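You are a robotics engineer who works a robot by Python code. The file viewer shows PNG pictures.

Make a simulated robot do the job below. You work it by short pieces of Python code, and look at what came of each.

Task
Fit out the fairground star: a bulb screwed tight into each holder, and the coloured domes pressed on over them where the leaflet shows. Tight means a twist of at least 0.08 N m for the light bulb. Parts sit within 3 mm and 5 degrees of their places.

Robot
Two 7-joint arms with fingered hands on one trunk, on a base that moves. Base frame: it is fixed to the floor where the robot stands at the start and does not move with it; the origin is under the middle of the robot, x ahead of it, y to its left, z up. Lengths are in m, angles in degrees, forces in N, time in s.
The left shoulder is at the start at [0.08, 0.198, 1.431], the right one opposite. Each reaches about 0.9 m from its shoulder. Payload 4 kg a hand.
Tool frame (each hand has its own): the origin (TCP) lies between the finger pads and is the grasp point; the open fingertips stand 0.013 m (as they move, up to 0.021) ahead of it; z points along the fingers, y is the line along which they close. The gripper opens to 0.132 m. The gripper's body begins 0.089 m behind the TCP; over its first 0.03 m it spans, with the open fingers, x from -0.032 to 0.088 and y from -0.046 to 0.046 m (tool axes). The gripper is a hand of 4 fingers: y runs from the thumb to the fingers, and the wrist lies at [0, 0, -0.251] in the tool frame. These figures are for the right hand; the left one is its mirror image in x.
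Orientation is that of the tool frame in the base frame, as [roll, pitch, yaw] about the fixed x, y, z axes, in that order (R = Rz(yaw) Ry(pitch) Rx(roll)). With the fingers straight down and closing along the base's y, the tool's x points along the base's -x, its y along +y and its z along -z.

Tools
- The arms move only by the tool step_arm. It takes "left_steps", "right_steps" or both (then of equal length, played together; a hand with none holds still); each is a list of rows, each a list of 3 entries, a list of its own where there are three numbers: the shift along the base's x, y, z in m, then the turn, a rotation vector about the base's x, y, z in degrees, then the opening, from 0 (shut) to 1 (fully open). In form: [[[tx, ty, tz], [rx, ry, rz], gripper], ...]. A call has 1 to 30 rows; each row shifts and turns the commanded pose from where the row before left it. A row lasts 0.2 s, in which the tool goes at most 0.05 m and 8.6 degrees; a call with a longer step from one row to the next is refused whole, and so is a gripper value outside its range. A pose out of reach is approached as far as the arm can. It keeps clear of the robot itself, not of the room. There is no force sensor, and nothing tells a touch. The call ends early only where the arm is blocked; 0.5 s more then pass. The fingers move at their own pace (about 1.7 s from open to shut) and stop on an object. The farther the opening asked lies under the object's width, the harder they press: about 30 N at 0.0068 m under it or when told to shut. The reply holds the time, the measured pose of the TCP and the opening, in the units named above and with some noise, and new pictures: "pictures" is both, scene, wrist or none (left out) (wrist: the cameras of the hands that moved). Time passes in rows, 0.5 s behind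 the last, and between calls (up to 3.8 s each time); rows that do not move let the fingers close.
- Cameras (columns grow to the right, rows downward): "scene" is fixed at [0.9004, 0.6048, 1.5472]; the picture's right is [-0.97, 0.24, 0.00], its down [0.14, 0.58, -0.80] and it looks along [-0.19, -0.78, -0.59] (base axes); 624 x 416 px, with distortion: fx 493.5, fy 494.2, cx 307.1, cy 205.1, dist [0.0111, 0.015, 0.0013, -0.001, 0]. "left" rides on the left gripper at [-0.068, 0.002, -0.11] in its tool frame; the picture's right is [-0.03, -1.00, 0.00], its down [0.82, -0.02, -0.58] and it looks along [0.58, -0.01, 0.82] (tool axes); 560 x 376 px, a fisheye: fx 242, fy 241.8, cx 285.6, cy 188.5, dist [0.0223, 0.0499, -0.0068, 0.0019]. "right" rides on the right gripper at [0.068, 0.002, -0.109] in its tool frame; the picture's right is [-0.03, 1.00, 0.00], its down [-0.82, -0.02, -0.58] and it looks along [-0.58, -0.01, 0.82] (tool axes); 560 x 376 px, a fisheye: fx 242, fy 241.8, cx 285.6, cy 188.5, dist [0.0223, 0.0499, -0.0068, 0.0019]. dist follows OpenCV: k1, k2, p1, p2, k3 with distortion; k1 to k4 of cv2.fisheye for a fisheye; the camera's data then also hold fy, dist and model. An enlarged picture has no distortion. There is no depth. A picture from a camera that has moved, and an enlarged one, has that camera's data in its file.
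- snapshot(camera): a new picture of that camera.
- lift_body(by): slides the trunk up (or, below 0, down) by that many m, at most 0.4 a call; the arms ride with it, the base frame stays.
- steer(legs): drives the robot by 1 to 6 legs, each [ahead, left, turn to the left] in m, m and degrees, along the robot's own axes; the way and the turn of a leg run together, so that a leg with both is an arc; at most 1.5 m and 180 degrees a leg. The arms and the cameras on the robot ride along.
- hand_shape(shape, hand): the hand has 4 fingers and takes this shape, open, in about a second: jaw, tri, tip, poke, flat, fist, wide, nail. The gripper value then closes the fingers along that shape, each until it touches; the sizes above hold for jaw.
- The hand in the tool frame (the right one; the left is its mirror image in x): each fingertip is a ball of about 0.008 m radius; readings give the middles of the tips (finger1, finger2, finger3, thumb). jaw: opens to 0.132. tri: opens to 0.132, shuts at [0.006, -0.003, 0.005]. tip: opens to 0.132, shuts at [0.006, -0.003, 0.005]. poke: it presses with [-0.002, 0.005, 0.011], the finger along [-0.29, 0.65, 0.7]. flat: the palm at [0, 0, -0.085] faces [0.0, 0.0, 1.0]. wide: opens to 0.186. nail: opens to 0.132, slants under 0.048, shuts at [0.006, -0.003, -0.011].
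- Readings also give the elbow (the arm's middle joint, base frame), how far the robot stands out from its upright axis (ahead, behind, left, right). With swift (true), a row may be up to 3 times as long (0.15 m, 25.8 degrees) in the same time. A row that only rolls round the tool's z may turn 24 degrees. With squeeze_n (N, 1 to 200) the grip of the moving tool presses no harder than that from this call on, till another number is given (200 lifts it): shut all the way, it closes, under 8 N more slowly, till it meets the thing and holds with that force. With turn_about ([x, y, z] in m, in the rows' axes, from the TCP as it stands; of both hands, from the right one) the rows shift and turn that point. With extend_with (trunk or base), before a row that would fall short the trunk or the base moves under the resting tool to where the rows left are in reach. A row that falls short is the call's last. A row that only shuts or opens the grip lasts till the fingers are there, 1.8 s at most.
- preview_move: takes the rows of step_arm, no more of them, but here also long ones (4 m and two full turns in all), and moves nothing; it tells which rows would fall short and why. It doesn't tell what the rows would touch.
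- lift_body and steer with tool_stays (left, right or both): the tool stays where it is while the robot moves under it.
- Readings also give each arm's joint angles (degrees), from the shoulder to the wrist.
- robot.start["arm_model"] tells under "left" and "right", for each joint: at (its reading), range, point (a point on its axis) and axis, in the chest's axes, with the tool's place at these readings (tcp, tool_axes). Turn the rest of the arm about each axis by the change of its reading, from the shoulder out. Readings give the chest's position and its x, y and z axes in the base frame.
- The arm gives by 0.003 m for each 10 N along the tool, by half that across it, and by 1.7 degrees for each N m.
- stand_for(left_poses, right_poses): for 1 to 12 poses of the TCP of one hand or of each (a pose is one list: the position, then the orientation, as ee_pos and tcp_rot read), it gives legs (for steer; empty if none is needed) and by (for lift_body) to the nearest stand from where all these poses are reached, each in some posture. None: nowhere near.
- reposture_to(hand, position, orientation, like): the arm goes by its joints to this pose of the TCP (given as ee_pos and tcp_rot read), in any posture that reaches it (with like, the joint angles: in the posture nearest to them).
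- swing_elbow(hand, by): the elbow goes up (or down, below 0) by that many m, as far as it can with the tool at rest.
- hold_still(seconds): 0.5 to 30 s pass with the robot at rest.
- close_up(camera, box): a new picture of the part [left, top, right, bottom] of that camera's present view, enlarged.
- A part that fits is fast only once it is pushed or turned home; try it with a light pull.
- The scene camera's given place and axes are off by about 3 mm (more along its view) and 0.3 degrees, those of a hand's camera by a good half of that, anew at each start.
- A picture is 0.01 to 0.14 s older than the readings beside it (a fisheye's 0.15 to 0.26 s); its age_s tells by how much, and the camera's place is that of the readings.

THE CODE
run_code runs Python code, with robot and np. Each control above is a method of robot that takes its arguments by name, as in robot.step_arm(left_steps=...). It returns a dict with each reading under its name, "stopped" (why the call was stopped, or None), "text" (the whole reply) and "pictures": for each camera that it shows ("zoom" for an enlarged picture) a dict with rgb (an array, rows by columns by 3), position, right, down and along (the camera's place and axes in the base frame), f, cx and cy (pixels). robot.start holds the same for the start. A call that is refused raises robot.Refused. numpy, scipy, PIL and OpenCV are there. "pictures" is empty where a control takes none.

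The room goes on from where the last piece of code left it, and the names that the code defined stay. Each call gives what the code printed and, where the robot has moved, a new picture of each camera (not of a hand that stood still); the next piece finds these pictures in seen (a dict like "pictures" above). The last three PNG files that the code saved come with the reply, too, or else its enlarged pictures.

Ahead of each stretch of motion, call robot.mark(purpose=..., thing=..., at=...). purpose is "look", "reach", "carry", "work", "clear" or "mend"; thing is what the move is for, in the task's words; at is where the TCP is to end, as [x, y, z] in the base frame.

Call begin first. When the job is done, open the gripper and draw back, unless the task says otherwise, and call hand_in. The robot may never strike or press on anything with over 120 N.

Request:
begin()

```text
The code runs in /workdir/runs/start0.
t: 0.0
left_ee_pos: [0.3802, 0.077, 1.0556]
left_tcp_rot: [-179.9, -0.2, 179.9]
left_width: 0.132
left_shape: jaw
left_fingertips: [[-0.0185, 0.0746, 0.0048], [0.0182, 0.0734, 0.0047], [0.0185, -0.0744, 0.0047], [-0.0182, -0.0744, 0.0058]]
left_joint angles: [-22.0, -39.8, 83.4, 72.9, 111.1, 158.2, -137.0]
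left_elbow: [0.112, 0.1826, 1.2044]
right_ee_pos: [0.3713, -0.2695, 1.0286]
right_tcp_rot: [179.9, 0.0, 179.9]
right_width: 0.132
right_shape: jaw
right_fingertips: [[0.018, 0.0746, 0.0049], [-0.0179, 0.0736, 0.0052], [-0.0173, -0.0742, 0.005], [0.0176, -0.074, 0.0052]]
right_joint angles: [14.0, -38.0, 68.0, 87.6, 107.9, 161.7, 3.9]
right_elbow: [0.0895, -0.1988, 1.1692]
trunk travel left (down, up): [-0.84, 0.0]
robot x, y, heading: [0.0027, -0.0019, -0.1]
stands out: [0.476, 0.275, 0.31, 0.353]
chest position: [0.0018, -0.0007, 1.4314]
chest axes: [[1.0, 0.0, -0.0011], [0.0, 1.0, 0.0003], [0.0011, -0.0003, 1.0]]
at 0 s; pictures: scene, right, left
```

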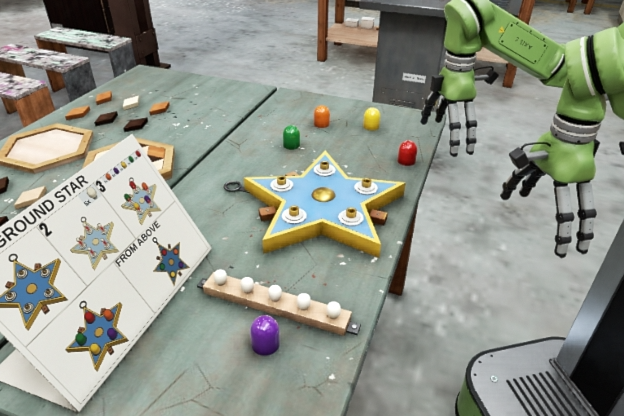

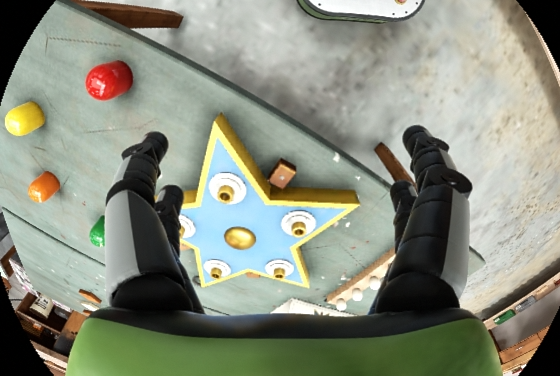

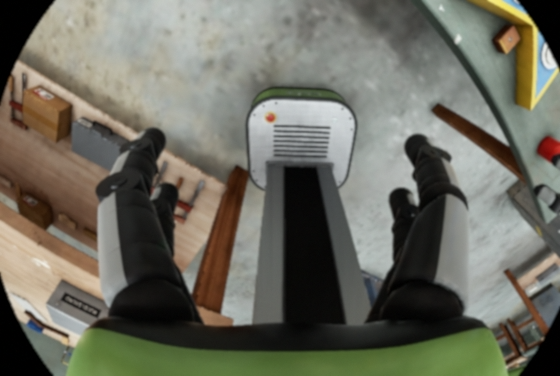

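```python
import pprint
print({k:(v if k!='pictures' else list(v)) for k,v in robot.start.items() if k not in ('text',)})
for k,p in robot.start['pictures'].items():
    print(k,{a:b for a,b in p.items() if a!='rgb'})
from PIL import Image
def save(r,name):
    Image.fromarray(r['pictures']['zoom']['rgb']).save(name)
r=robot.close_up(camera='scene',box=[0,130,220,416]);save(r,'a.png')
print({a:b for a,b in r['pictures']['zoom'].items() if a!='rgb'}, r['pictures']['zoom']['rgb'].shape)
r=robot.close_up(camera='scene',box=[210,90,430,260]);save(r,'b.png')
r=robot.close_up(camera='scene',box=[190,240,380,370]);save(r,'c.png')
```

```text
{'stopped': None, 't': 0.0, 'left_ee_pos': [0.3802, 0.077, 1.0556], 'left_tcp_rot': [-179.9, -0.2, 179.9], 'left_width': 0.132, 'left_shape': 'jaw', 'left_fingertips': [[-0.0185, 0.0746, 0.0048], [0.0182, 0.0734, 0.0047], [0.0185, -0.0744, 0.0047], [-0.0182, -0.0744, 0.0058]], 'left_joint angles': [-22.0, -39.8, 83.4, 72.9, 111.1, 158.2, -137.0], 'left_elbow': [0.112, 0.1826, 1.2044], 'right_ee_pos': [0.3713, -0.2695, 1.0286], 'right_tcp_rot': [179.9, 0.0, 179.9], 'right_width': 0.132, 'right_shape': 'jaw', 'right_fingertips': [[0.018, 0.0746, 0.0049], [-0.0179, 0.0736, 0.0052], [-0.0173, -0.0742, 0.005], [0.0176, -0.074, 0.0052]], 'right_joint angles': [14.0, -38.0, 68.0, 87.6, 107.9, 161.7, 3.9], 'right_elbow': [0.0895, -0.1988, 1.1692], 'trunk travel left (down, up)': [-0.84, 0.0], 'robot x, y, heading': [0.0027, -0.0019, -0.1], 'stands out': [0.476, 0.275, 0.31, 0.353], 'chest position': [0.0018, -0.0007, 1.4314], 'chest axes': [[1.0, 0.0, -0.0011], [0.0, 1.0, 0.0003], [0.0011, -0.0003, 1.0]], 'pictures': ['scene', 'right', 'left'], 'arm_model': {'left': {'at': [-21.98, -39.8, 83.38, 72.9, 111.07, 158.18, -136.95], 'range': [[-107.0, 107.0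], [-66.0, 124.0], [-26.0, 95.0], [2.0, 147.0], [-164.0, 164.0], [-164.0, 164.0], [-172.0, 172.0]], 'point': [[0.0783, 0.1981, 0.1002], [0.0784, 0.198, 0.0002], [-0.0211, 0.2382, -0.129], [0.1106, 0.1851, -0.2256], [0.2065, 0.1464, -0.2142], [0.3786, 0.0769, -0.1215], [0.3787, 0.0769, -0.1915]], 'axis': [[-0.0011, 0.0003, 1.0], [-0.3743, -0.9273, -0.0001], [-0.3743, -0.9273, -0.0001], [-0.3743, -0.9273, -0.0001], [-0.8295, 0.3348, -0.447], [-0.6333, 0.5913, 0.4993], [-0.0011, 0.0004, 1.0]], 'slides': [False, False, False, False, False, False, False], 'tcp': [0.3789, 0.0768, -0.3728], 'tool_axes': [[-1.0, 0.0001, -0.0011], [0.0001, 1.0, -0.0003], [0.0011, -0.0004, -1.0]]}, 'right': {'at': [14.03, -37.98, 67.95, 87.56, 107.88, 161.68, 3.85], 'range': [[-107.0, 107.0], [-66.0, 124.0], [-26.0, 95.0], [2.0, 147.0], [-164.0, 164.0], [-164.0, 164.0], [-172.0, 172.0]], 'point': [[0.0783, -0.197, 0.1003], [0.0784, -0.197, 0.0003], [-0.0217, -0.172, -0.1322], [0.0901, -0.2, -0.2595], [0.1903, -0.225, -0.2462], [0.3687, -0.2696, -0.1501], [0.3688, -0.2696, -0.2201]], 'axis': [[0.0011, -0.0003, -1.0], [-0.2425, -0.9701, 0.0001], [-0.2425, -0.9701, 0.0001], [-0.2425, -0.9701, 0.0001], [0.8598, -0.2149, 0.4633], [0.8649, 0.0578, -0.4986], [0.0018, -0.0004, -1.0]], 'slides': [False, False, False, False, False, False, False], 'tcp': [0.3691, -0.2697, -0.4015], 'tool_axes': [[-1.0, 0.0002, -0.0018], [0.0002, 1.0, -0.0004], [0.0018, -0.0004, -1.0]]}}}
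scene {'position': array([0.9004, 0.6048, 1.5472]), 'right': array([-0.9707,  0.2402,  0.    ]), 'down': array([ 0.1426,  0.5762, -0.8048]), 'along': array([-0.1933, -0.7812, -0.5935]), 'f': 493.5, 'cx': 307.1, 'cy': 205.1, 'fy': 494.2, 'dist': array([ 0.0111,  0.015 ,  0.0013, -0.001 ,  0.    ]), 'model': 'radial', 'age_s': 0.072}
right {'position': array([ 0.302 , -0.2699,  1.1371]), 'right': array([2.440e-02, 9.997e-01, 1.000e-04]), 'down': array([ 0.8165, -0.02  ,  0.577 ]), 'along': array([ 0.5768, -0.014 , -0.8167]), 'f': 242.0, 'cx': 285.6, 'cy': 188.5, 'fy': 241.8, 'dist': array([ 0.0223,  0.0499, -0.0068,  0.0019]), 'model': 'fisheye', 'age_s': 0.219}
left {'position': array([0.4494, 0.0784, 1.1668]), 'right': array([ 2.600e-02, -9.997e-01, -6.000e-04]), 'down': array([-0.8158, -0.0216,  0.5779]), 'along': array([-0.5777, -0.0145, -0.8161]), 'f': 242.0, 'cx': 285.6, 'cy': 188.5, 'fy': 241.8, 'dist': array([ 0.0223,  0.0499, -0.0068,  0.0019]), 'model': 'fisheye', 'age_s': 0.191}
{'position': array([0.9004, 0.6048, 1.5472]), 'right': array([-0.9707,  0.2402,  0.    ]), 'down': array([ 0.1426,  0.5762, -0.8048]), 'along': array([-0.1933, -0.7812, -0.5935]), 'f': 717.9, 'cx': 463.6, 'cy': 108.9, 'age_s': 0.072} (414, 624, 3)
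at 0 s; pictures: a.png, b.png, c.png
```

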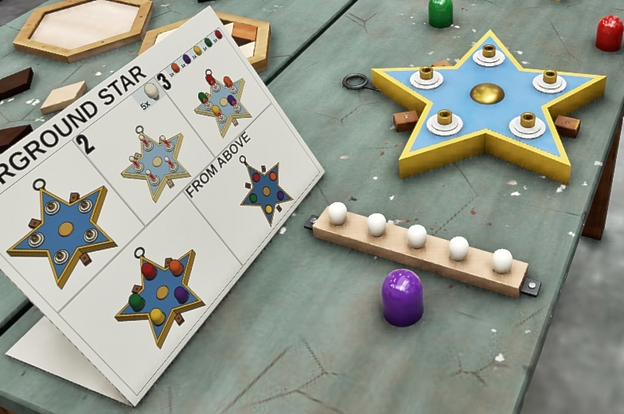

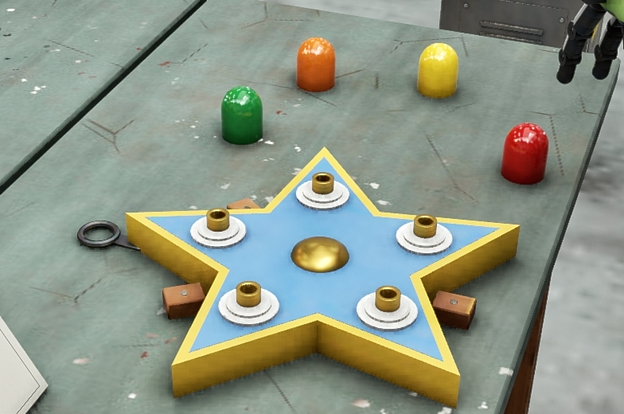

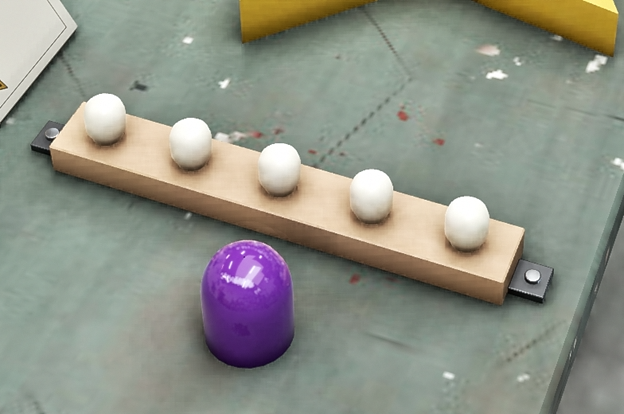

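```python
r=robot.close_up(camera='scene',box=[70,140,190,230]);save(r,'a.png')
r=robot.close_up(camera='scene',box=[110,215,220,295]);save(r,'b.png')
r=robot.close_up(camera='scene',box=[30,280,165,380]);save(r,'c.png')
```

```text
at 0 s; pictures: a.png, b.png, c.png
```

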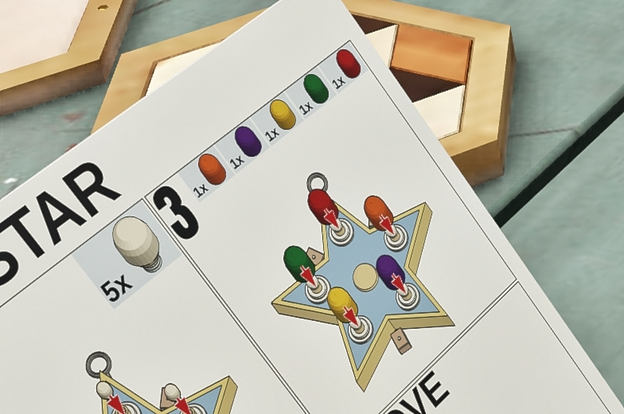

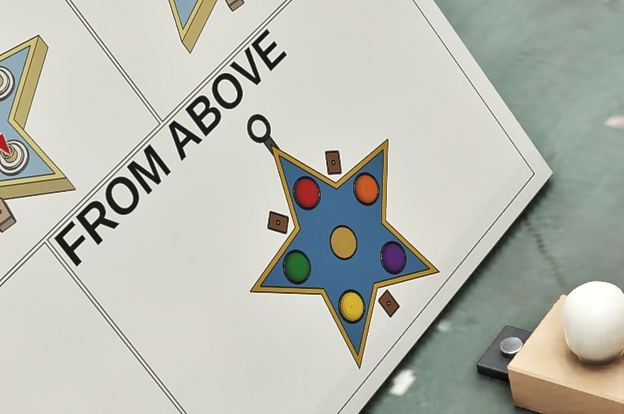

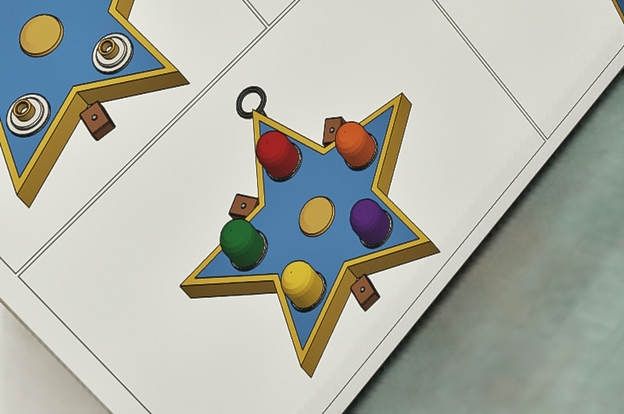

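```python
r=robot.close_up(camera='scene',box=[0,190,150,330]);save(r,'a.png')
r=robot.close_up(camera='scene',box=[60,200,140,280]);save(r,'b.png')
r=robot.close_up(camera='scene',box=[265,165,385,240]);save(r,'c.png')
```

```text
at 0 s; pictures: a.png, b.png, c.png
```

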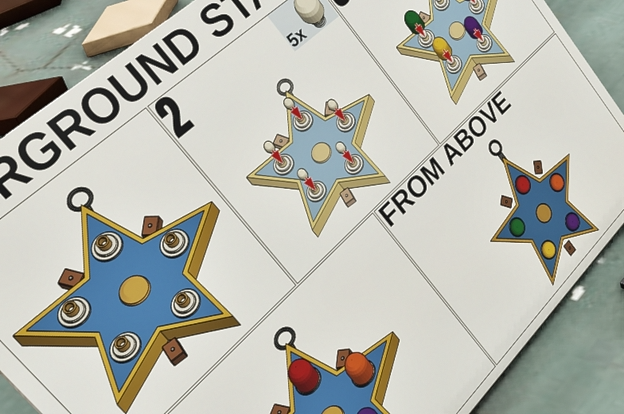

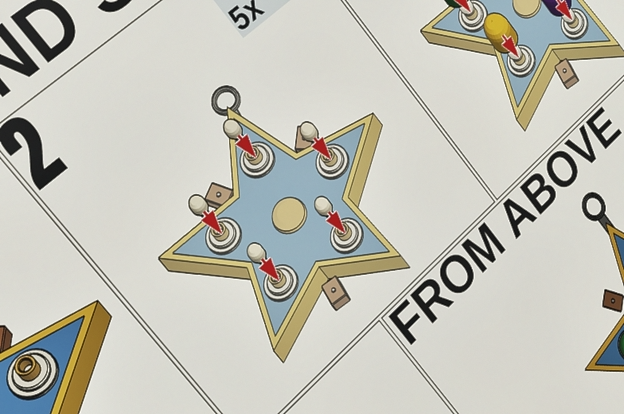

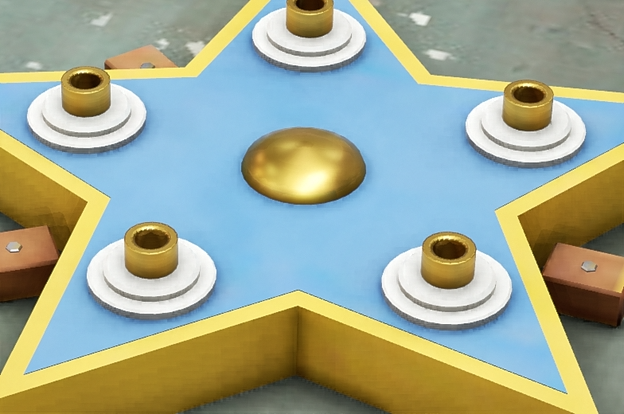

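```python
import cv2
from scipy.spatial.transform import Rotation as Rot
from scipy.optimize import least_squares
Z={}
def zoom(cam,box,name,sv=True):
    r=robot.close_up(camera=cam,box=box); p=r['pictures']['zoom']; Z[name]=p
    if sv: Image.fromarray(p['rgb']).save(name+'.png')
    return p
def ray(p,u,v):
    fx=p['f'];fy=p.get('fy',fx)
    K=np.array([[fx,0,p['cx']],[0,fy,p['cy']],[0,0,1.]])
    pt=np.array([[[u,v]]],float)
    m=p.get('model')
    if m=='fisheye': x,y=cv2.fisheye.undistortPoints(pt,K,np.array(p['dist'],float))[0,0]
    elif m=='radial': x,y=cv2.undistortPoints(pt,K,np.array(p['dist'],float))[0,0]
    else: x,y=(u-p['cx'])/fx,(v-p['cy'])/fy
    d=x*np.array(p['right'])+y*np.array(p['down'])+np.array(p['along'])
    return np.array(p['position']),d/np.linalg.norm(d)
def proj(p,P):
    P=np.atleast_2d(P)-np.array(p['position'])
    c=P@np.array([p['right'],p['down'],p['along']]).T
    fx=p['f'];fy=p.get('fy',fx)
    K=np.array([[fx,0,p['cx']],[0,fy,p['cy']],[0,0,1.]])
    m=p.get('model')
    if m=='fisheye': uv=cv2.fisheye.projectPoints(c[None].astype(float),np.zeros(3),np.zeros(3),K,np.array(p['dist'],float))[0][0]
    elif m=='radial': uv=cv2.projectPoints(c.astype(float),np.zeros(3),np.zeros(3),K,np.array(p['dist'],float))[0][:,0]
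    else: uv=np.c_[c[:,0]/c[:,2]*fx+p['cx'],c[:,1]/c[:,2]*fy+p['cy']]
    return uv
def onz(p,u,v,z):
    o,d=ray(p,u,v); return o+d*(z-o[2])/d[2]
def tri(*obs):
    A=np.zeros((3,3));b=np.zeros(3);R=[ray(*o) for o in obs]
    for o,d in R:
        M=np.eye(3)-np.outer(d,d);A+=M;b+=M@o
    P=np.linalg.solve(A,b)
    return P,[np.linalg.norm(np.cross(P-o,d)) for o,d in R]
p=zoom('right',[165,150,335,300],'r1');print({a:b for a,b in p.items() if a!='rgb'},p['rgb'].shape)
p=zoom('right',[0,40,150,260],'r2')
p=zoom('right',[310,240,410,320],'r3')
```

```text
{'position': array([ 0.302 , -0.2699,  1.1371]), 'right': array([2.440e-02, 9.997e-01, 1.000e-04]), 'down': array([ 0.8165, -0.02  ,  0.577 ]), 'along': array([ 0.5768, -0.014 , -0.8167]), 'f': 702.0, 'cx': 404.7, 'cy': 153.5, 'age_s': 0.219} (560, 560, 3)
at 0 s; pictures: r1.png, r2.png, r3.png
```

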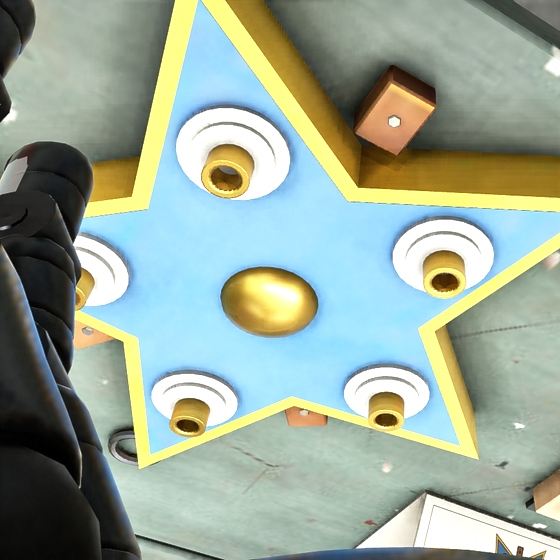

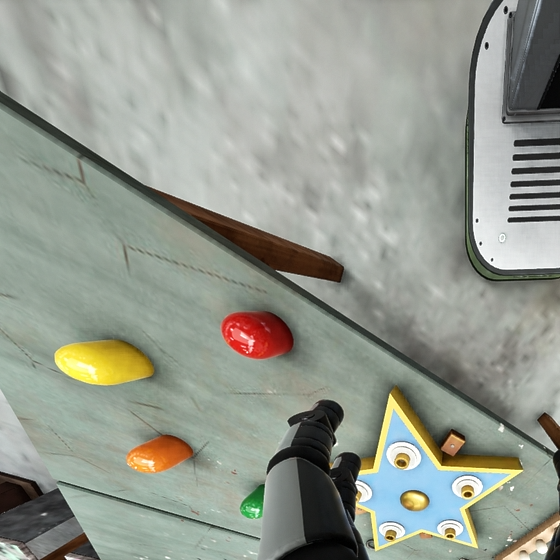

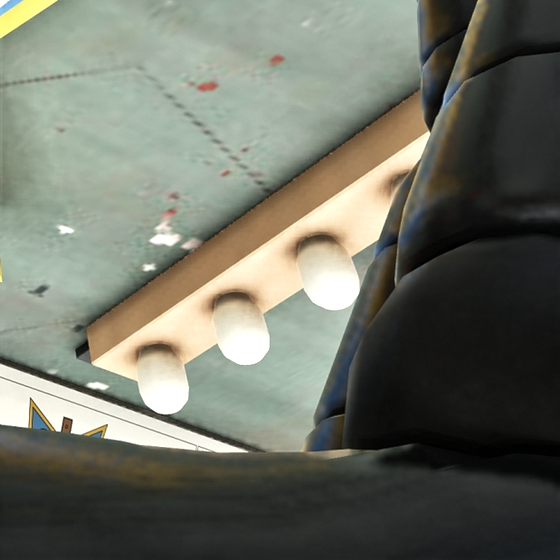

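```python
p=zoom('scene',[265,158,385,238],'s1')
p=zoom('scene',[195,255,365,345],'s2')
p=zoom('scene',[275,95,425,175],'s3')
```

```text
at 0 s; pictures: s1.png, s2.png, s3.png
```

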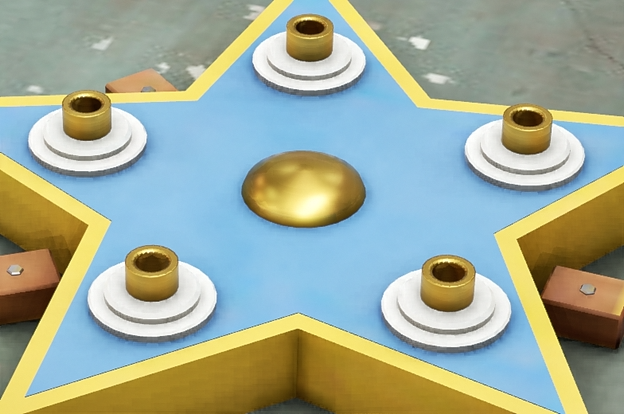

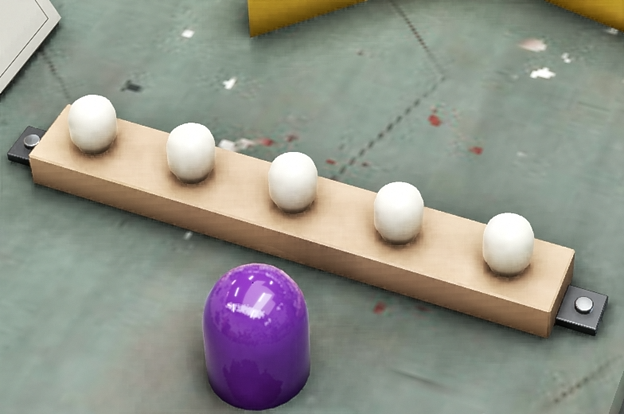

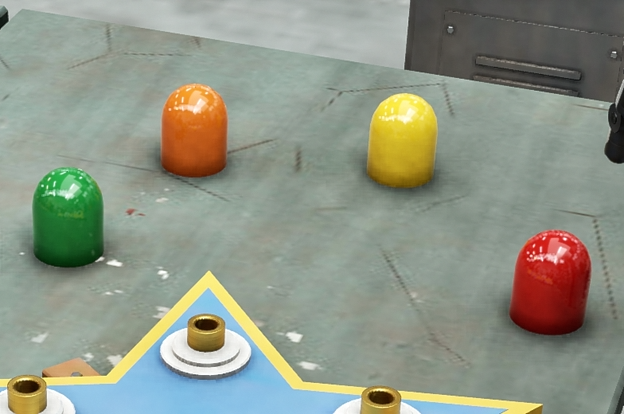

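```python
s1,r1,s2,r3,s3,r2=[Z[k] for k in ['s1','r1','s2','r3','s3','r2']]
H={}
for n,a,b in [('red',(87,102),(188,424)),('green',(151.5,259),(385.5,419)),('yellow',(448,269),(444,282)),('purple',(527.5,115),(225,178))]:
    P,e=tri((s1,*a),(r1,*b));H[n]=P;print(n,P.round(4),np.round(e,4))
print('screw',tri((s1,588,290),(r1,394.5,122)))
print('inner corners',tri((s1,496,234),(r1,350,201)),tri((s1,298,313),(r1,418,329)),tri((s1,112,222),(r1,292,396)))
for a,b in [((92,120),(163,385)),((190.5,149),(242,333)),((292.5,179),(329,277))]:
    print('bulb',tri((s2,*a),(r3,*b)))
print('rack corner', tri((s2,69,104),(r3,91,364)))
for n,a,b in [('red',(551,280),(257,335)),('yel',(402,140),(105,362)),('or',(194,130),(160,453))]:
    print(n,tri((s3,*a),(r2,*b)))
```

```text
red [ 0.712  -0.4236  0.8624] [0.001 0.001]
green [ 0.7094 -0.2926  0.862 ] [0.0004 0.0004]
yellow [ 0.583  -0.2548  0.862 ] [0.0005 0.0005]
purple [ 0.5076 -0.3626  0.863 ] [0.0005 0.0005]
screw (array([ 0.50465054, -0.27927628,  0.81844969]), [np.float64(0.00163764290039156), np.float64(0.0016376429003915817)])
inner corners (array([ 0.54226591, -0.30483398,  0.8392115 ]), [np.float64(0.0011245330361035), np.float64(0.001124533036103559)]) (array([ 0.648027  , -0.26944377,  0.83852297]), [np.float64(0.0007705123345483703), np.float64(0.0007705123345481933)]) (array([ 0.71477897, -0.35730604,  0.83866797]), [np.float64(0.00034728081198492997), np.float64(0.0003472808119849808)])
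bulb (array([ 0.89826373, -0.136616  ,  0.83709945]), [np.float64(0.00020946726562788527), np.float64(0.00020946726562787345)])
bulb (array([ 0.84863427, -0.1022504 ,  0.83635523]), [np.float64(0.00022045774762528096), np.float64(0.00022045774762523371)])
bulb (array([ 0.79920591, -0.0679775 ,  0.83597439]), [np.float64(0.00015674233298961163), np.float64(0.00015674233298956913)])
rack corner (array([ 0.90968449, -0.17146961,  0.81924655]), [np.float64(0.0001373151690506702), np.float64(0.00013731516905079078)])
red (array([ 0.3256164 , -0.52157101,  0.82771998]), [np.float64(0.0015215375445571885), np.float64(0.0015215375445571775)])
yel (array([ 0.35272112, -0.74512841,  0.82869578]), [np.float64(0.0006721025509349408), np.float64(0.0006721025509348983)])
or (array([ 0.50357711, -0.8013672 ,  0.82639547]), [np.float64(0.00094033650216657), np.float64(0.0009403365021665219)])
at 0 s; pictures: none, as the robot has not moved
```

```python
def dist_along(p,P): return (np.array(P)-p['position'])@p['along']
def sz(p,P,px): return px*dist_along(p,P)/p['f']
H['orange']=onz(s1,310,25,0.8623)
print(H['orange'])
C=np.mean(list(H.values()),0);print(C,[ (n,np.linalg.norm((v-C)[:2]).round(4),np.degrees(np.arctan2(*(v-C)[1::-1])).round(1)) for n,v in H.items()])
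print('holder dia',sz(s1,H['yellow'],54),'hole',sz(s1,H['yellow'],35),'step',sz(s1,H['yellow'],98),'base',sz(s1,H['yellow'],130))
print('bulb',sz(s2,[.799,-.068,.836],50))
for n,uv in [('b1',(92,120)),('b2',(190.5,149)),('b3',(292.5,179)),('b4',(398.5,210)),('b5',(508,241))]: print(n,onz(s2,*uv,.8363))
print('dome',sz(s3,[.3256,-.5216,.8277],76))
zoom('scene',[245,280,305,320],'s4');zoom('scene',[235,305,300,360],'s5');zoom('scene',[325,198,380,232],'s6')
```

```text
[ 0.58713273 -0.4683134   0.8623    ]
[ 0.61981366 -0.36037352  0.86233641] [('red', np.float64(0.1117), np.float64(-34.4)), ('green', np.float64(0.1123), np.float64(37.1)), ('yellow', np.float64(0.1118), np.float64(109.2)), ('purple', np.float64(0.1122), np.float64(-178.9)), ('orange', np.float64(0.1128), np.float64(-106.8))]
holder dia 0.024080405873513257 hole 0.015607670473573407 step 0.04370147732600554 base 0.05797134747327266
bulb 0.026664714411732272
b1 [ 0.89835742 -0.13771993  0.8363    ]
b2 [ 0.84873433 -0.10257187  0.8363    ]
b3 [ 0.79917421 -0.06749308  0.8363    ]
b4 [ 0.7495078  -0.03247935  0.8363    ]
b5 [0.69988692 0.00170361 0.8363    ]
dome 0.052503414293369716
at 0 s; pictures: s4.png, s5.png, s6.png
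```

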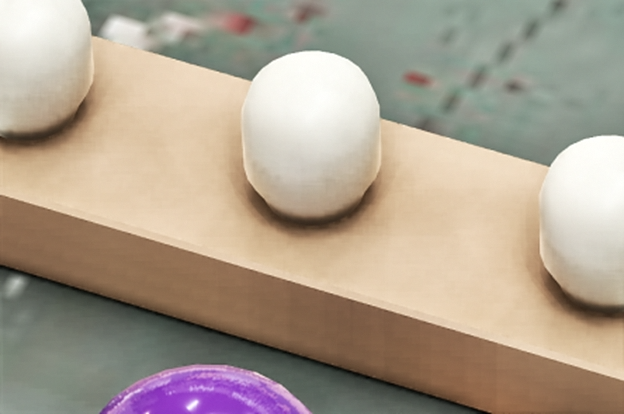

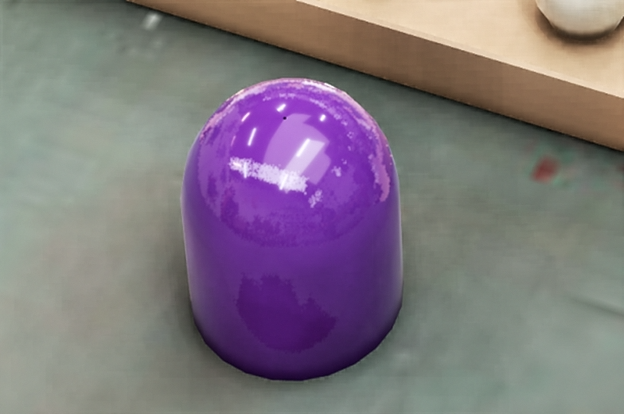

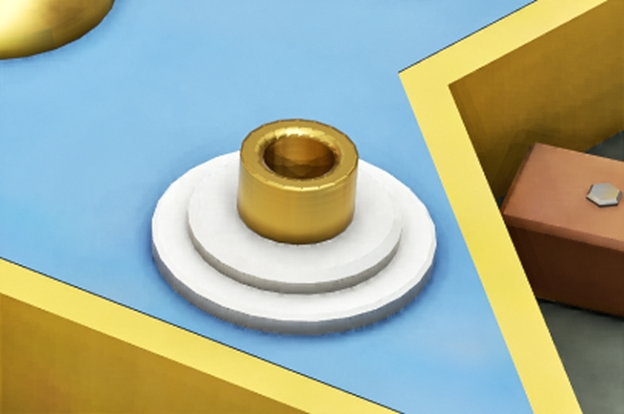

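```python
S0=robot.start['pictures']['scene'];R0=robot.start['pictures']['right'];L0=robot.start['pictures']['left']
th=np.radians(-35.2);U=np.array([np.cos(th),np.sin(th),0]);V=np.array([-np.sin(th),np.cos(th),0])
def uv(P): return np.round([P@U,P@V,P[2]],3)
print('rack bottom corner etc')
P=onz(s2,549,308,.8192);print(P, [ (z,proj(s2,[P[0],P[1],z]).round(1)) for z in (.79,.794,.797,.80)])
for px in [(446,112),(415,213),(385,300),(347,412)]: print('edge',uv(onz(S0,*px,.796)))
print('leg foot',uv(onz(S0,397,293,0)),onz(S0,397,293,0))
print('leg foot r',uv(onz(r2,342,270,0)),uv(onz(R0,380,146,0)),uv(onz(L0,437,108,0)))
print('base front',onz(S0,466,385,.3),onz(S0,470,362,.3),onz(S0,555,340,.3))
print('base L',onz(L0,250,110,.3),onz(L0,350,110,.3),onz(L0,300,96,.3),onz(L0,300,163,.3))
for px in [(77,411),(211,248),(131,134),(0,378)]: print('leaflet',uv(onz(S0,*px,.796)))
zoom('left',[200,70,400,260],'l1');zoom('left',[400,0,560,260],'l2');zoom('scene',[400,0,624,280],'s7')
```

```text
rack bottom corner etc
[0.68744933 0.03490124 0.8192    ] [(0.79, array([[546.4, 345.2]])), (0.794, array([[546.8, 340.2]])), (0.797, array([[547. , 336.4]])), (0.8, array([[547.3, 332.6]]))]
edge [ 0.507 -0.613  0.796]
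edge [ 0.493 -0.003  0.796]
edge [0.492 0.309 0.796]
edge [0.49  0.57  0.796]
leg foot [ 0.565 -0.495  0.   ] [ 0.17620525 -0.72951439  0.        ]
leg foot r [ 0.561 -0.494  0.   ] [0.554 0.667 0.   ] [ 0.58  -0.509  0.   ]
base front [ 0.26175463 -0.09309466  0.3       ] [ 0.21233566 -0.15985211  0.3       ] [-0.08316297 -0.17071312  0.3       ]
base L [0.18702301 0.20339489 0.3       ] [ 0.20120562 -0.16786194  0.3       ] [0.24341979 0.02199564 0.3       ] [-0.03442482  0.00729616  0.3       ]
leaflet [0.901 0.726 0.796]
leaflet [0.902 0.298 0.796]
leaflet [ 1.417 -0.087  0.796]
leaflet [1.069 0.724 0.796]
at 0 s; pictures: l1.png, l2.png, s7.png
```

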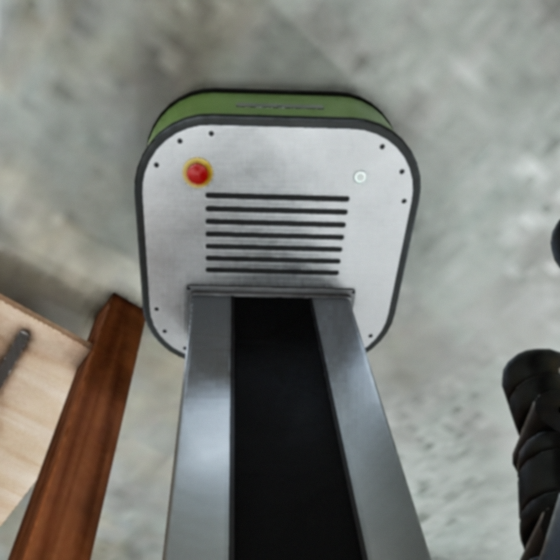

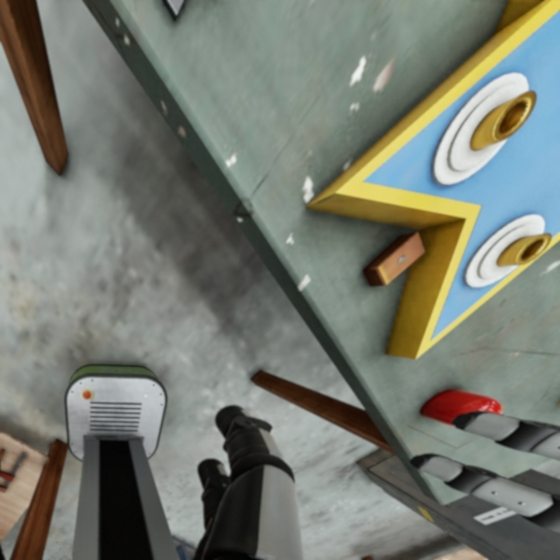

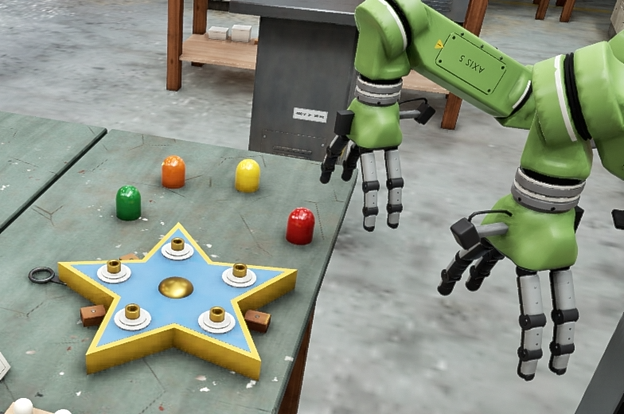

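```python
AM=robot.start['arm_model']
def fk(side,q):
    m=AM[side];R=np.eye(3);t=np.zeros(3);pts=[]
    for i in range(7):
        p=np.array(m['point'][i]);a=np.array(m['axis'][i]);a=a/np.linalg.norm(a)
        pts.append(R@p+t)
        Ri=Rot.from_rotvec(a*np.radians(q[i]-m['at'][i])).as_matrix()
        t=t+R@(p-Ri@p);R=R@Ri
    return R@np.array(m['tcp'])+t,R@np.array(m['tool_axes']).T,pts
for s in ('left','right'):
    pts=np.array(AM[s]['point']);print(np.linalg.norm(np.diff(pts,axis=0),axis=1))
print('bench leg',onz(Z['l1'],125,300,0),onz(Z['l1'],90,345,.85),onz(L0,10,57,.85),onz(L0,225,165,.85))
def Rdown(yaw): return Rot.from_euler('xyz',[180,0,yaw],degrees=True).as_matrix()
def ik(side,P,Rm,q0):
    lo,hi=np.array(AM[side]['range']).T
    def f(q):
        p,R,_=fk(side,q)
        return np.r_[(p-P)*100,Rot.from_matrix(R@Rm.T).as_rotvec()*30,(q-q0)*1e-3]
    r=least_squares(f,np.clip(q0,lo+1,hi-1),bounds=(lo,hi));return r.x,np.linalg.norm(r.fun[:6])
bulbs=[np.array([x,y,.8363]) for x,y in [(.8983,-.1366),(.8486,-.1022),(.7992,-.0679),(.7496,-.0333),(.7,.0012)]]
domes={'red':np.array([.3256,-.5216,.83]),'yellow':np.array([.3527,-.7451,.83]),'orange':np.array([.5036,-.8014,.83]),'green':onz(s3,68,216,.828),'purple':onz(s2,257,335,.828)}
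print({k:(v.round(3),uv(v)) for k,v in domes.items()})
for (bu,bv,ch) in [(.25,.08,1.43),(.25,.08,1.33),(.30,.08,1.43),(.30,.08,1.35)]:
    print('--',bu,bv,ch)
    for side,n,P in [('left','b1',bulbs[0]),('left','b5',bulbs[4]),('left','Hred',H['red']+[0,0,.015]),('left','Hor',H['orange']+[0,0,.015]),('left','Hpu',H['purple']+[0,0,.06]),('left','Hy',H['yellow']+[0,0,.06]),('left','Dpu',domes['purple']),('right','Dor',domes['orange']),('right','Dred',domes['red']),('right','Hgr',H['green'])]:
        Pc=np.array([P@U-bu,P@V-bv,P[2]-ch])
        q,e=ik(side,Pc,Rdown(180 if side=='right' else 90),np.array(AM[side]['at']))
        print(side,n,Pc.round(2),q.round(0),round(e,2))
```

```text
[0.1000001  0.16795514 0.17174417 0.10404067 0.20746554 0.07000007]
[0.10000005 0.16793231 0.17172225 0.10412459 0.20748718 0.07000007]
bench leg [-0.23982771  0.31173223  0.        ] [0.22782474 0.16724328 0.85      ] [0.48224507 0.5399756  0.85      ] [0.2668524 0.1667907 0.85     ]
{'red': (array([ 0.326, -0.522,  0.83 ]), array([ 0.567, -0.239,  0.83 ])), 'yellow': (array([ 0.353, -0.745,  0.83 ]), array([ 0.718, -0.406,  0.83 ])), 'orange': (array([ 0.504, -0.801,  0.83 ]), array([ 0.873, -0.365,  0.83 ])), 'green': (array([ 0.629, -0.688,  0.828]), array([ 0.911, -0.2  ,  0.828])), 'purple': (array([0.835, 0.023, 0.828]), array([0.669, 0.5  , 0.828]))}
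-- 0.25 0.08 1.43
left b1 [ 0.56  0.33 -0.59] [   4.   70.  -26.    2.  145.   50. -172.] 10.99
left b5 [ 0.32  0.32 -0.59] [  -2.  -65.   95.   27.  142.   59. -172.] 13.08
left Hred [ 0.58 -0.02 -0.55] [ -24.   79.  -26.    2.  161.   66. -172.] 1.24
left Hor [ 0.5  -0.12 -0.55] [ -37.   27.   27.   26.  151.   97. -172.] 0.0
left Hpu [ 0.37 -0.08 -0.51] [ -44.  -20.   75.   35.  144.  110. -172.] 0.0
left Hy [ 0.37  0.05 -0.51] [ -33.  -48.   95.   37.  147.   97. -172.] 3.89
left Dpu [ 0.42  0.42 -0.6 ] [  12.  -37.   90.    2.  137.   50. -172.] 16.78
right Dor [ 0.62 -0.44 -0.6 ] [ 24.  59. -12.  19. 160.  73.  45.] 3.76
right Dred [ 0.32 -0.32 -0.6 ] [ 27. -33.  39.  82. 146. 107.  29.] 0.0
right Hgr [ 0.5   0.09 -0.57] [-34.  24.  17.  44. 148. 103.  92.] 0.0
-- 0.25 0.08 1.33
left b1 [ 0.56  0.33 -0.49] [  -1.  -15.   86.    2.  140.   70. -172.] 17.01
left b5 [ 0.32  0.32 -0.49] [  -8.  -66.   95.   40.  136.   78. -172.] 17.13
left Hred [ 0.58 -0.02 -0.45] [ -28.   21.   60.    2.  146.   95. -172.] 6.01
left Hor [ 0.5  -0.12 -0.45] [ -38.   20.   63.    2.  148.  102. -172.] 1.0
left Hpu [ 0.37 -0.08 -0.41] [ -46.  -24.   95.   27.  138.  119. -172.] 2.42
left Hy [ 0.37  0.05 -0.41] [ -38.  -58.   95.   62.  138.  112. -172.] 7.73
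left Dpu [ 0.42  0.42 -0.5 ] [  10.  -35.   95.    2.  133.   60. -172.] 19.87
right Dor [ 0.62 -0.44 -0.5 ] [ 24.  67. -12.  19. 154.  88.  40.] 0.11
right Dred [ 0.32 -0.32 -0.5 ] [ 27. -37.  47.  95. 131. 133.  14.] 0.0
right Hgr [ 0.5   0.09 -0.47] [-34.  19.  27.  56. 134. 128.  78.] 0.0
-- 0.3 0.08 1.43
left b1 [ 0.51  0.33 -0.59] [   1.  -12.   71.    2.  142.   61. -172.] 14.12
left b5 [ 0.27  0.32 -0.59] [  -2.  -66.   95.   24.  142.   59. -172.] 13.06
left Hred [ 0.53 -0.02 -0.55] [ -28.   13.   57.    2.  153.   85. -172.] 2.75
left Hor [ 0.45 -0.12 -0.55] [ -41.   13.   35.   38.  147.  105. -172.] 0.0
left Hpu [ 0.32 -0.08 -0.51] [ -49.  -24.   64.   57.  139.  120. -172.] 0.0
left Hy [ 0.32  0.05 -0.51] [ -36.  -61.   95.   50.  147.  100. -172.] 2.45
left Dpu [ 0.37  0.42 -0.6 ] [  14.  -45.   95.    2.  136.   47. -172.] 16.44
right Dor [ 0.57 -0.44 -0.6 ] [ 27.  57. -12.  19. 159.  75.  42.] 0.6
right Dred [ 0.27 -0.32 -0.6 ] [ 33. -41.  39.  89. 147. 105.  24.] 0.0
right Hgr [ 0.45  0.09 -0.57] [-38.  12.  24.  54. 145. 109.  93.] 0.0
-- 0.3 0.08 1.35
left b1 [ 0.51  0.33 -0.51] [  -1.  -28.   95.    2.  140.   67. -172.] 16.02
left b5 [ 0.27  0.32 -0.51] [ -23.  -66.   35.  113.  134.   90. -172.] 16.14
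left Hred [ 0.53 -0.02 -0.47] [ -30.    4.   77.    2.  147.   95. -172.] 4.79
left Hor [ 0.45 -0.12 -0.47] [ -41.    6.   72.    9.  147.  105. -172.] 0.0
left Hpu [ 0.32 -0.08 -0.43] [ -50.  -35.   95.   39.  138.  122. -172.] 0.59
left Hy [ 0.32  0.05 -0.43] [ -41.  -66.   95.   67.  139.  113. -172.] 5.21
left Dpu [ 0.37  0.42 -0.52] [  11.  -40.   95.    2.  133.   56. -172.] 19.5
right Dor [ 0.57 -0.44 -0.52] [ 27.  36.  14.  37. 147. 105.  30.] 0.0
right Dred [ 0.27 -0.32 -0.52] [ 33. -45.  45. 100. 136. 124.  14.] 0.0
right Hgr [ 0.45  0.09 -0.49] [-38.   9.  31.  63. 133. 129.  81.] 0.0
at 0 s; pictures: none, as the robot has not moved
```

```python
def ikz(side,P,q0):
    lo,hi=np.array(AM[side]['range']).T
    def f(q):
        p,R,_=fk(side,np.r_[q,0])
        return np.r_[(p-P)*100,(R[:,2]-[0,0,-1])*30,(q-q0[:6])*1e-3]
    r=least_squares(f,np.clip(q0,lo+1,hi-1)[:6],bounds=(lo[:6],hi[:6]))
    p,R,pts=fk(side,np.r_[r.x,0])
    return r.x,np.linalg.norm(r.fun[:6]),np.degrees(np.arctan2(R[1,0],R[0,0])),pts[3]
for (bu,bv,ch) in [(.30,.08,1.43),(.30,.08,1.35),(.35,.08,1.43),(.35,.08,1.37)]:
    print('--',bu,bv,ch)
    for side,n,P in [('left','b1',bulbs[0]),('left','b5',bulbs[4]),('left','Hred',H['red']+[0,0,.015]),('left','Hor',H['orange']+[0,0,.015]),('left','Hpu',H['purple']+[0,0,.06]),('left','Hy',H['yellow']+[0,0,.06]),('left','Dpu',domes['purple']),('right','Dor',domes['orange']),('right','Dgr',domes['green']),('right','Dred',domes['red']),('right','Hgr',H['green'])]:
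        Pc=np.array([P@U-bu,P@V-bv,P[2]-ch])
        q,e,y0,el=ikz(side,Pc,np.array(AM[side]['at']))
        print(side,n,Pc.round(2),q.round(0),round(e,2),'yaw@0',round(y0),'elbow',(el+[bu,bv,ch]).round(2))
```

```text
-- 0.3 0.08 1.43
left b1 [ 0.51  0.33 -0.59] [ 16.   6.  35.  42. 149. 100.] 0.0 yaw@0 -43 elbow [0.53 0.32 1.16]
left b5 [ 0.27  0.32 -0.59] [ 33. -47.  54.  78. 148. 102.] 0.0 yaw@0 -25 elbow [0.32 0.24 1.15]
left Hred [ 0.53 -0.02 -0.55] [-26.  15.  33.  39. 147. 105.] 0.0 yaw@0 -83 elbow [0.55 0.19 1.18]
left Hor [ 0.45 -0.12 -0.55] [-41.  14.  34.  39. 147. 105.] 0.0 yaw@0 -98 elbow [0.52 0.15 1.18]
left Hpu [ 0.32 -0.08 -0.51] [-49. -22.  58.  63. 137. 124.] 0.0 yaw@0 -96 elbow [0.42 0.23 1.16]
left Hy [ 0.32  0.05 -0.51] [-32. -41.  61.  80. 137. 124.] 0.0 yaw@0 -79 elbow [0.36 0.29 1.16]
left Dpu [ 0.37  0.42 -0.6 ] [ 37. -17.  47.  56. 148. 103.] 0.0 yaw@0 -21 elbow [0.43 0.32 1.14]
right Dor [ 0.57 -0.44 -0.6 ] [ 27.  57. -12.  19. 159.  75.] 0.6 yaw@0 -138 elbow [ 0.63 -0.25  1.25]
right Dgr [ 0.61 -0.28 -0.6 ] [  9.  47.  -2.  24. 157.  82.] 0.0 yaw@0 -122 elbow [ 0.64 -0.16  1.22]
right Dred [ 0.27 -0.32 -0.6 ] [ 33. -42.  40.  88. 147. 105.] 0.0 yaw@0 -156 elbow [ 0.31 -0.07  1.14]
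right Hgr [ 0.45  0.09 -0.57] [-38.  11.  28.  50. 146. 108.] 0.0 yaw@0 -87 elbow [ 0.51 -0.02  1.16]
-- 0.3 0.08 1.35
left b1 [ 0.51  0.33 -0.51] [ 16.  -0.  47.  49. 140. 118.] 0.0 yaw@0 -34 elbow [0.52 0.32 1.09]
left b5 [ 0.27  0.32 -0.51] [ 33. -53.  60.  90. 139. 120.] 0.0 yaw@0 -16 elbow [0.31 0.24 1.09]
left Hred [ 0.53 -0.02 -0.47] [-26.  11.  44.  44. 138. 123.] 0.0 yaw@0 -73 elbow [0.55 0.2  1.12]
left Hor [ 0.45 -0.12 -0.47] [-41.   9.  45.  45. 137. 123.] 0.0 yaw@0 -88 elbow [0.52 0.16 1.12]
left Hpu [ 0.32 -0.08 -0.43] [-49. -24.  68.  67. 123. 143.] 0.0 yaw@0 -82 elbow [0.43 0.22 1.1 ]
left Hy [ 0.32  0.05 -0.43] [-32. -44.  71.  85. 122. 145.] 0.0 yaw@0 -64 elbow [0.37 0.28 1.1 ]
left Dpu [ 0.37  0.42 -0.52] [ 37. -23.  57.  64. 139. 120.] 0.0 yaw@0 -11 elbow [0.42 0.31 1.08]
right Dor [ 0.57 -0.44 -0.52] [ 27.  36.  15.  36. 147. 105.] 0.0 yaw@0 -150 elbow [ 0.6  -0.23  1.14]
right Dgr [ 0.61 -0.28 -0.52] [  9.  30.  19.  40. 146. 108.] 0.0 yaw@0 -133 elbow [ 0.61 -0.15  1.12]
right Dred [ 0.27 -0.32 -0.52] [ 33. -46.  46.  99. 137. 124.] 0.0 yaw@0 -166 elbow [ 0.31 -0.07  1.07]
right Hgr [ 0.45  0.09 -0.49] [-38.   7.  37.  58. 135. 127.] 0.0 yaw@0 -97 elbow [ 0.51 -0.02  1.09]
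-- 0.35 0.08 1.43
left b1 [ 0.46  0.33 -0.59] [ 18.  -8.  43.  50. 148. 103.] 0.0 yaw@0 -39 elbow [0.53 0.31 1.15]
left b5 [ 0.22  0.32 -0.59] [ 42. -55.  53.  84. 150.  99.] 0.0 yaw@0 -18 elbow [0.35 0.21 1.16]
left Hred [ 0.48 -0.02 -0.55] [-28.   1.  42.  46. 145. 109.] 0.0 yaw@0 -83 elbow [0.56 0.21 1.17]
left Hor [ 0.4  -0.12 -0.55] [-45.   3.  41.  46. 145. 109.] 0.0 yaw@0 -100 elbow [0.53 0.17 1.17]
left Hpu [ 0.27 -0.08 -0.51] [-55. -29.  60.  69. 137. 124.] 0.0 yaw@0 -102 elbow [0.45 0.25 1.16]
left Hy [ 0.27  0.05 -0.51] [-38. -50.  61.  88. 138. 122.] 0.0 yaw@0 -86 elbow [0.38 0.32 1.16]
left Dpu [ 0.32  0.42 -0.6 ] [ 43. -26.  50.  62. 148. 103.] 0.0 yaw@0 -15 elbow [0.45 0.3  1.14]
right Dor [ 0.52 -0.44 -0.6 ] [ 29.  28.  13.  36. 152.  93.] 0.0 yaw@0 -147 elbow [ 0.62 -0.22  1.18]
right Dgr [ 0.56 -0.28 -0.6 ] [ 10.  21.  18.  41. 151.  96.] 0.0 yaw@0 -129 elbow [ 0.62 -0.15  1.17]
right Dred [ 0.22 -0.32 -0.6 ] [ 41. -49.  40.  93. 148. 102.] 0.0 yaw@0 -163 elbow [ 0.34 -0.04  1.15]
right Hgr [ 0.4   0.09 -0.57] [-42.   0.  33.  58. 144. 111.] 0.0 yaw@0 -84 elbow [ 0.52 -0.03  1.14]
-- 0.35 0.08 1.37
left b1 [ 0.46  0.33 -0.53] [ 18. -12.  51.  56. 141. 116.] 0.0 yaw@0 -33 elbow [0.52 0.31 1.1 ]
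left b5 [ 0.22  0.32 -0.53] [ 42. -59.  56.  94. 143. 112.] 0.0 yaw@0 -12 elbow [0.34 0.2  1.11]
left Hred [ 0.48 -0.02 -0.49] [-28.  -2.  50.  51. 138. 123.] 0.0 yaw@0 -76 elbow [0.56 0.21 1.12]
left Hor [ 0.4  -0.12 -0.49] [-45.  -1.  49.  50. 138. 122.] 0.0 yaw@0 -93 elbow [0.53 0.17 1.12]
left Hpu [ 0.27 -0.08 -0.45] [-55. -31.  67.  72. 127. 139.] 0.0 yaw@0 -92 elbow [0.45 0.24 1.11]
left Hy [ 0.27  0.05 -0.45] [-38. -52.  66.  94. 127. 138.] 0.0 yaw@0 -75 elbow [0.38 0.31 1.11]
left Dpu [ 0.32  0.42 -0.54] [ 43. -31.  57.  69. 141. 116.] 0.0 yaw@0 -8 elbow [0.44 0.29 1.09]
right Dor [ 0.52 -0.44 -0.54] [ 29.  21.  24.  45. 145. 109.] 0.0 yaw@0 -154 elbow [ 0.61 -0.22  1.12]
right Dgr [ 0.56 -0.28 -0.54] [ 10.  15.  28.  49. 144. 111.] 0.0 yaw@0 -136 elbow [ 0.61 -0.15  1.11]
right Dred [ 0.22 -0.32 -0.54] [ 41. -52.  43. 103. 142. 115.] 0.0 yaw@0 -170 elbow [ 0.34 -0.04  1.1 ]
right Hgr [ 0.4   0.09 -0.51] [-42.  -3.  40.  63. 136. 126.] 0.0 yaw@0 -92 elbow [ 0.52 -0.03  1.09]
at 0 s; pictures: none, as the robot has not moved
```

```python
D=(.35*U+.06*V)[:2];t=th
M=np.array([[np.sin(t)/t,-(1-np.cos(t))/t],[(1-np.cos(t))/t,np.sin(t)/t]])
a,l=np.linalg.solve(M,D);print(D,a,l)
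robot.mark(purpose='reach',thing='bulbs and star on the table',at=list(.73*U+.137*V+[0,0,1.056]))
r=robot.steer(legs=[[float(a),float(l),float(np.degrees(t))]])
print(r['text']);last=r
```

```text
[ 0.32058665 -0.15272262] 0.35735233192313837 -0.049411426776208696
t: 3.1
left_ee_pos: [0.6713, -0.3126, 1.0562]
left_tcp_rot: [179.9, -0.2, 144.6]
left_width: 0.132
left_shape: jaw
left_fingertips: [[-0.0185, 0.0746, 0.0048], [0.0182, 0.0734, 0.0047], [0.0185, -0.0744, 0.0047], [-0.0182, -0.0744, 0.0058]]
left_joint angles: [-22.0, -39.8, 83.5, 72.8, 111.0, 158.2, -137.0]
left_elbow: [0.5159, -0.0661, 1.2052]
right_ee_pos: [0.4624, -0.589, 1.0274]
right_tcp_rot: [-180.0, 0.0, 144.6]
right_width: 0.132
right_shape: jaw
right_fingertips: [[0.018, 0.0746, 0.0049], [-0.0179, 0.0736, 0.0052], [-0.0173, -0.0742, 0.005], [0.0176, -0.074, 0.0052]]
right_joint angles: [14.0, -37.9, 68.1, 87.3, 107.8, 161.7, 3.8]
right_elbow: [0.273, -0.3692, 1.1707]
trunk travel left (down, up): [-0.84, 0.0]
robot x, y, heading: [0.3151, -0.1493, -35.5]
stands out: [0.477, 0.275, 0.31, 0.354]
chest position: [0.3183, -0.1545, 1.4298]
chest axes: [[0.8142, -0.5805, -0.0022], [0.5805, 0.8142, 0.0006], [0.0014, -0.0018, 1.0]]
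at 3 s; pictures: scene, right, left
```

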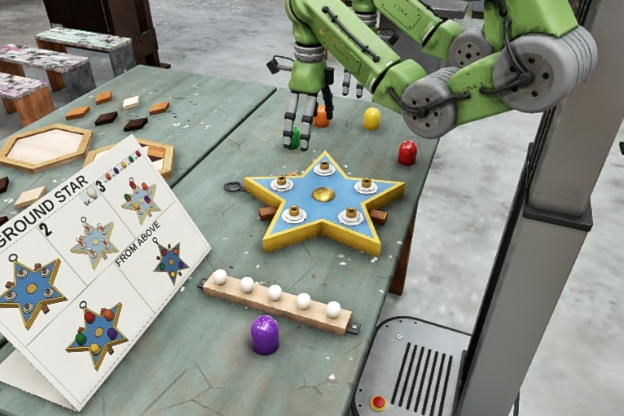

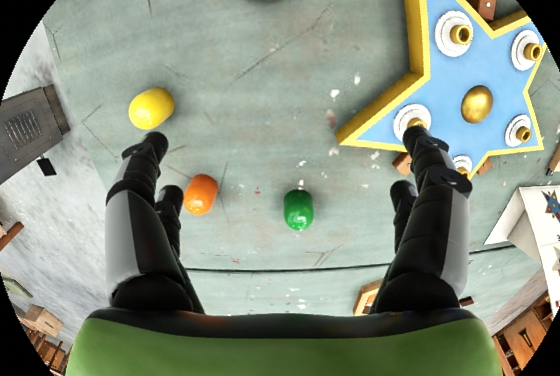

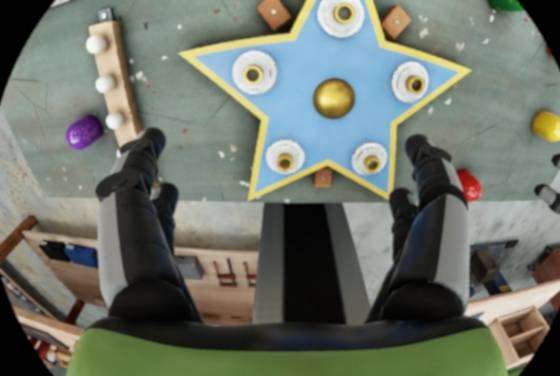

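```python
S1,R1,L1=seen['scene'],seen['right'],seen['left']
zoom('left',[225,0,435,190],'l3');zoom('left',[50,0,170,160],'l4');zoom('right',[390,0,560,190],'r4')
```

```text
at 3 s; pictures: l3.png, l4.png, r4.png
```

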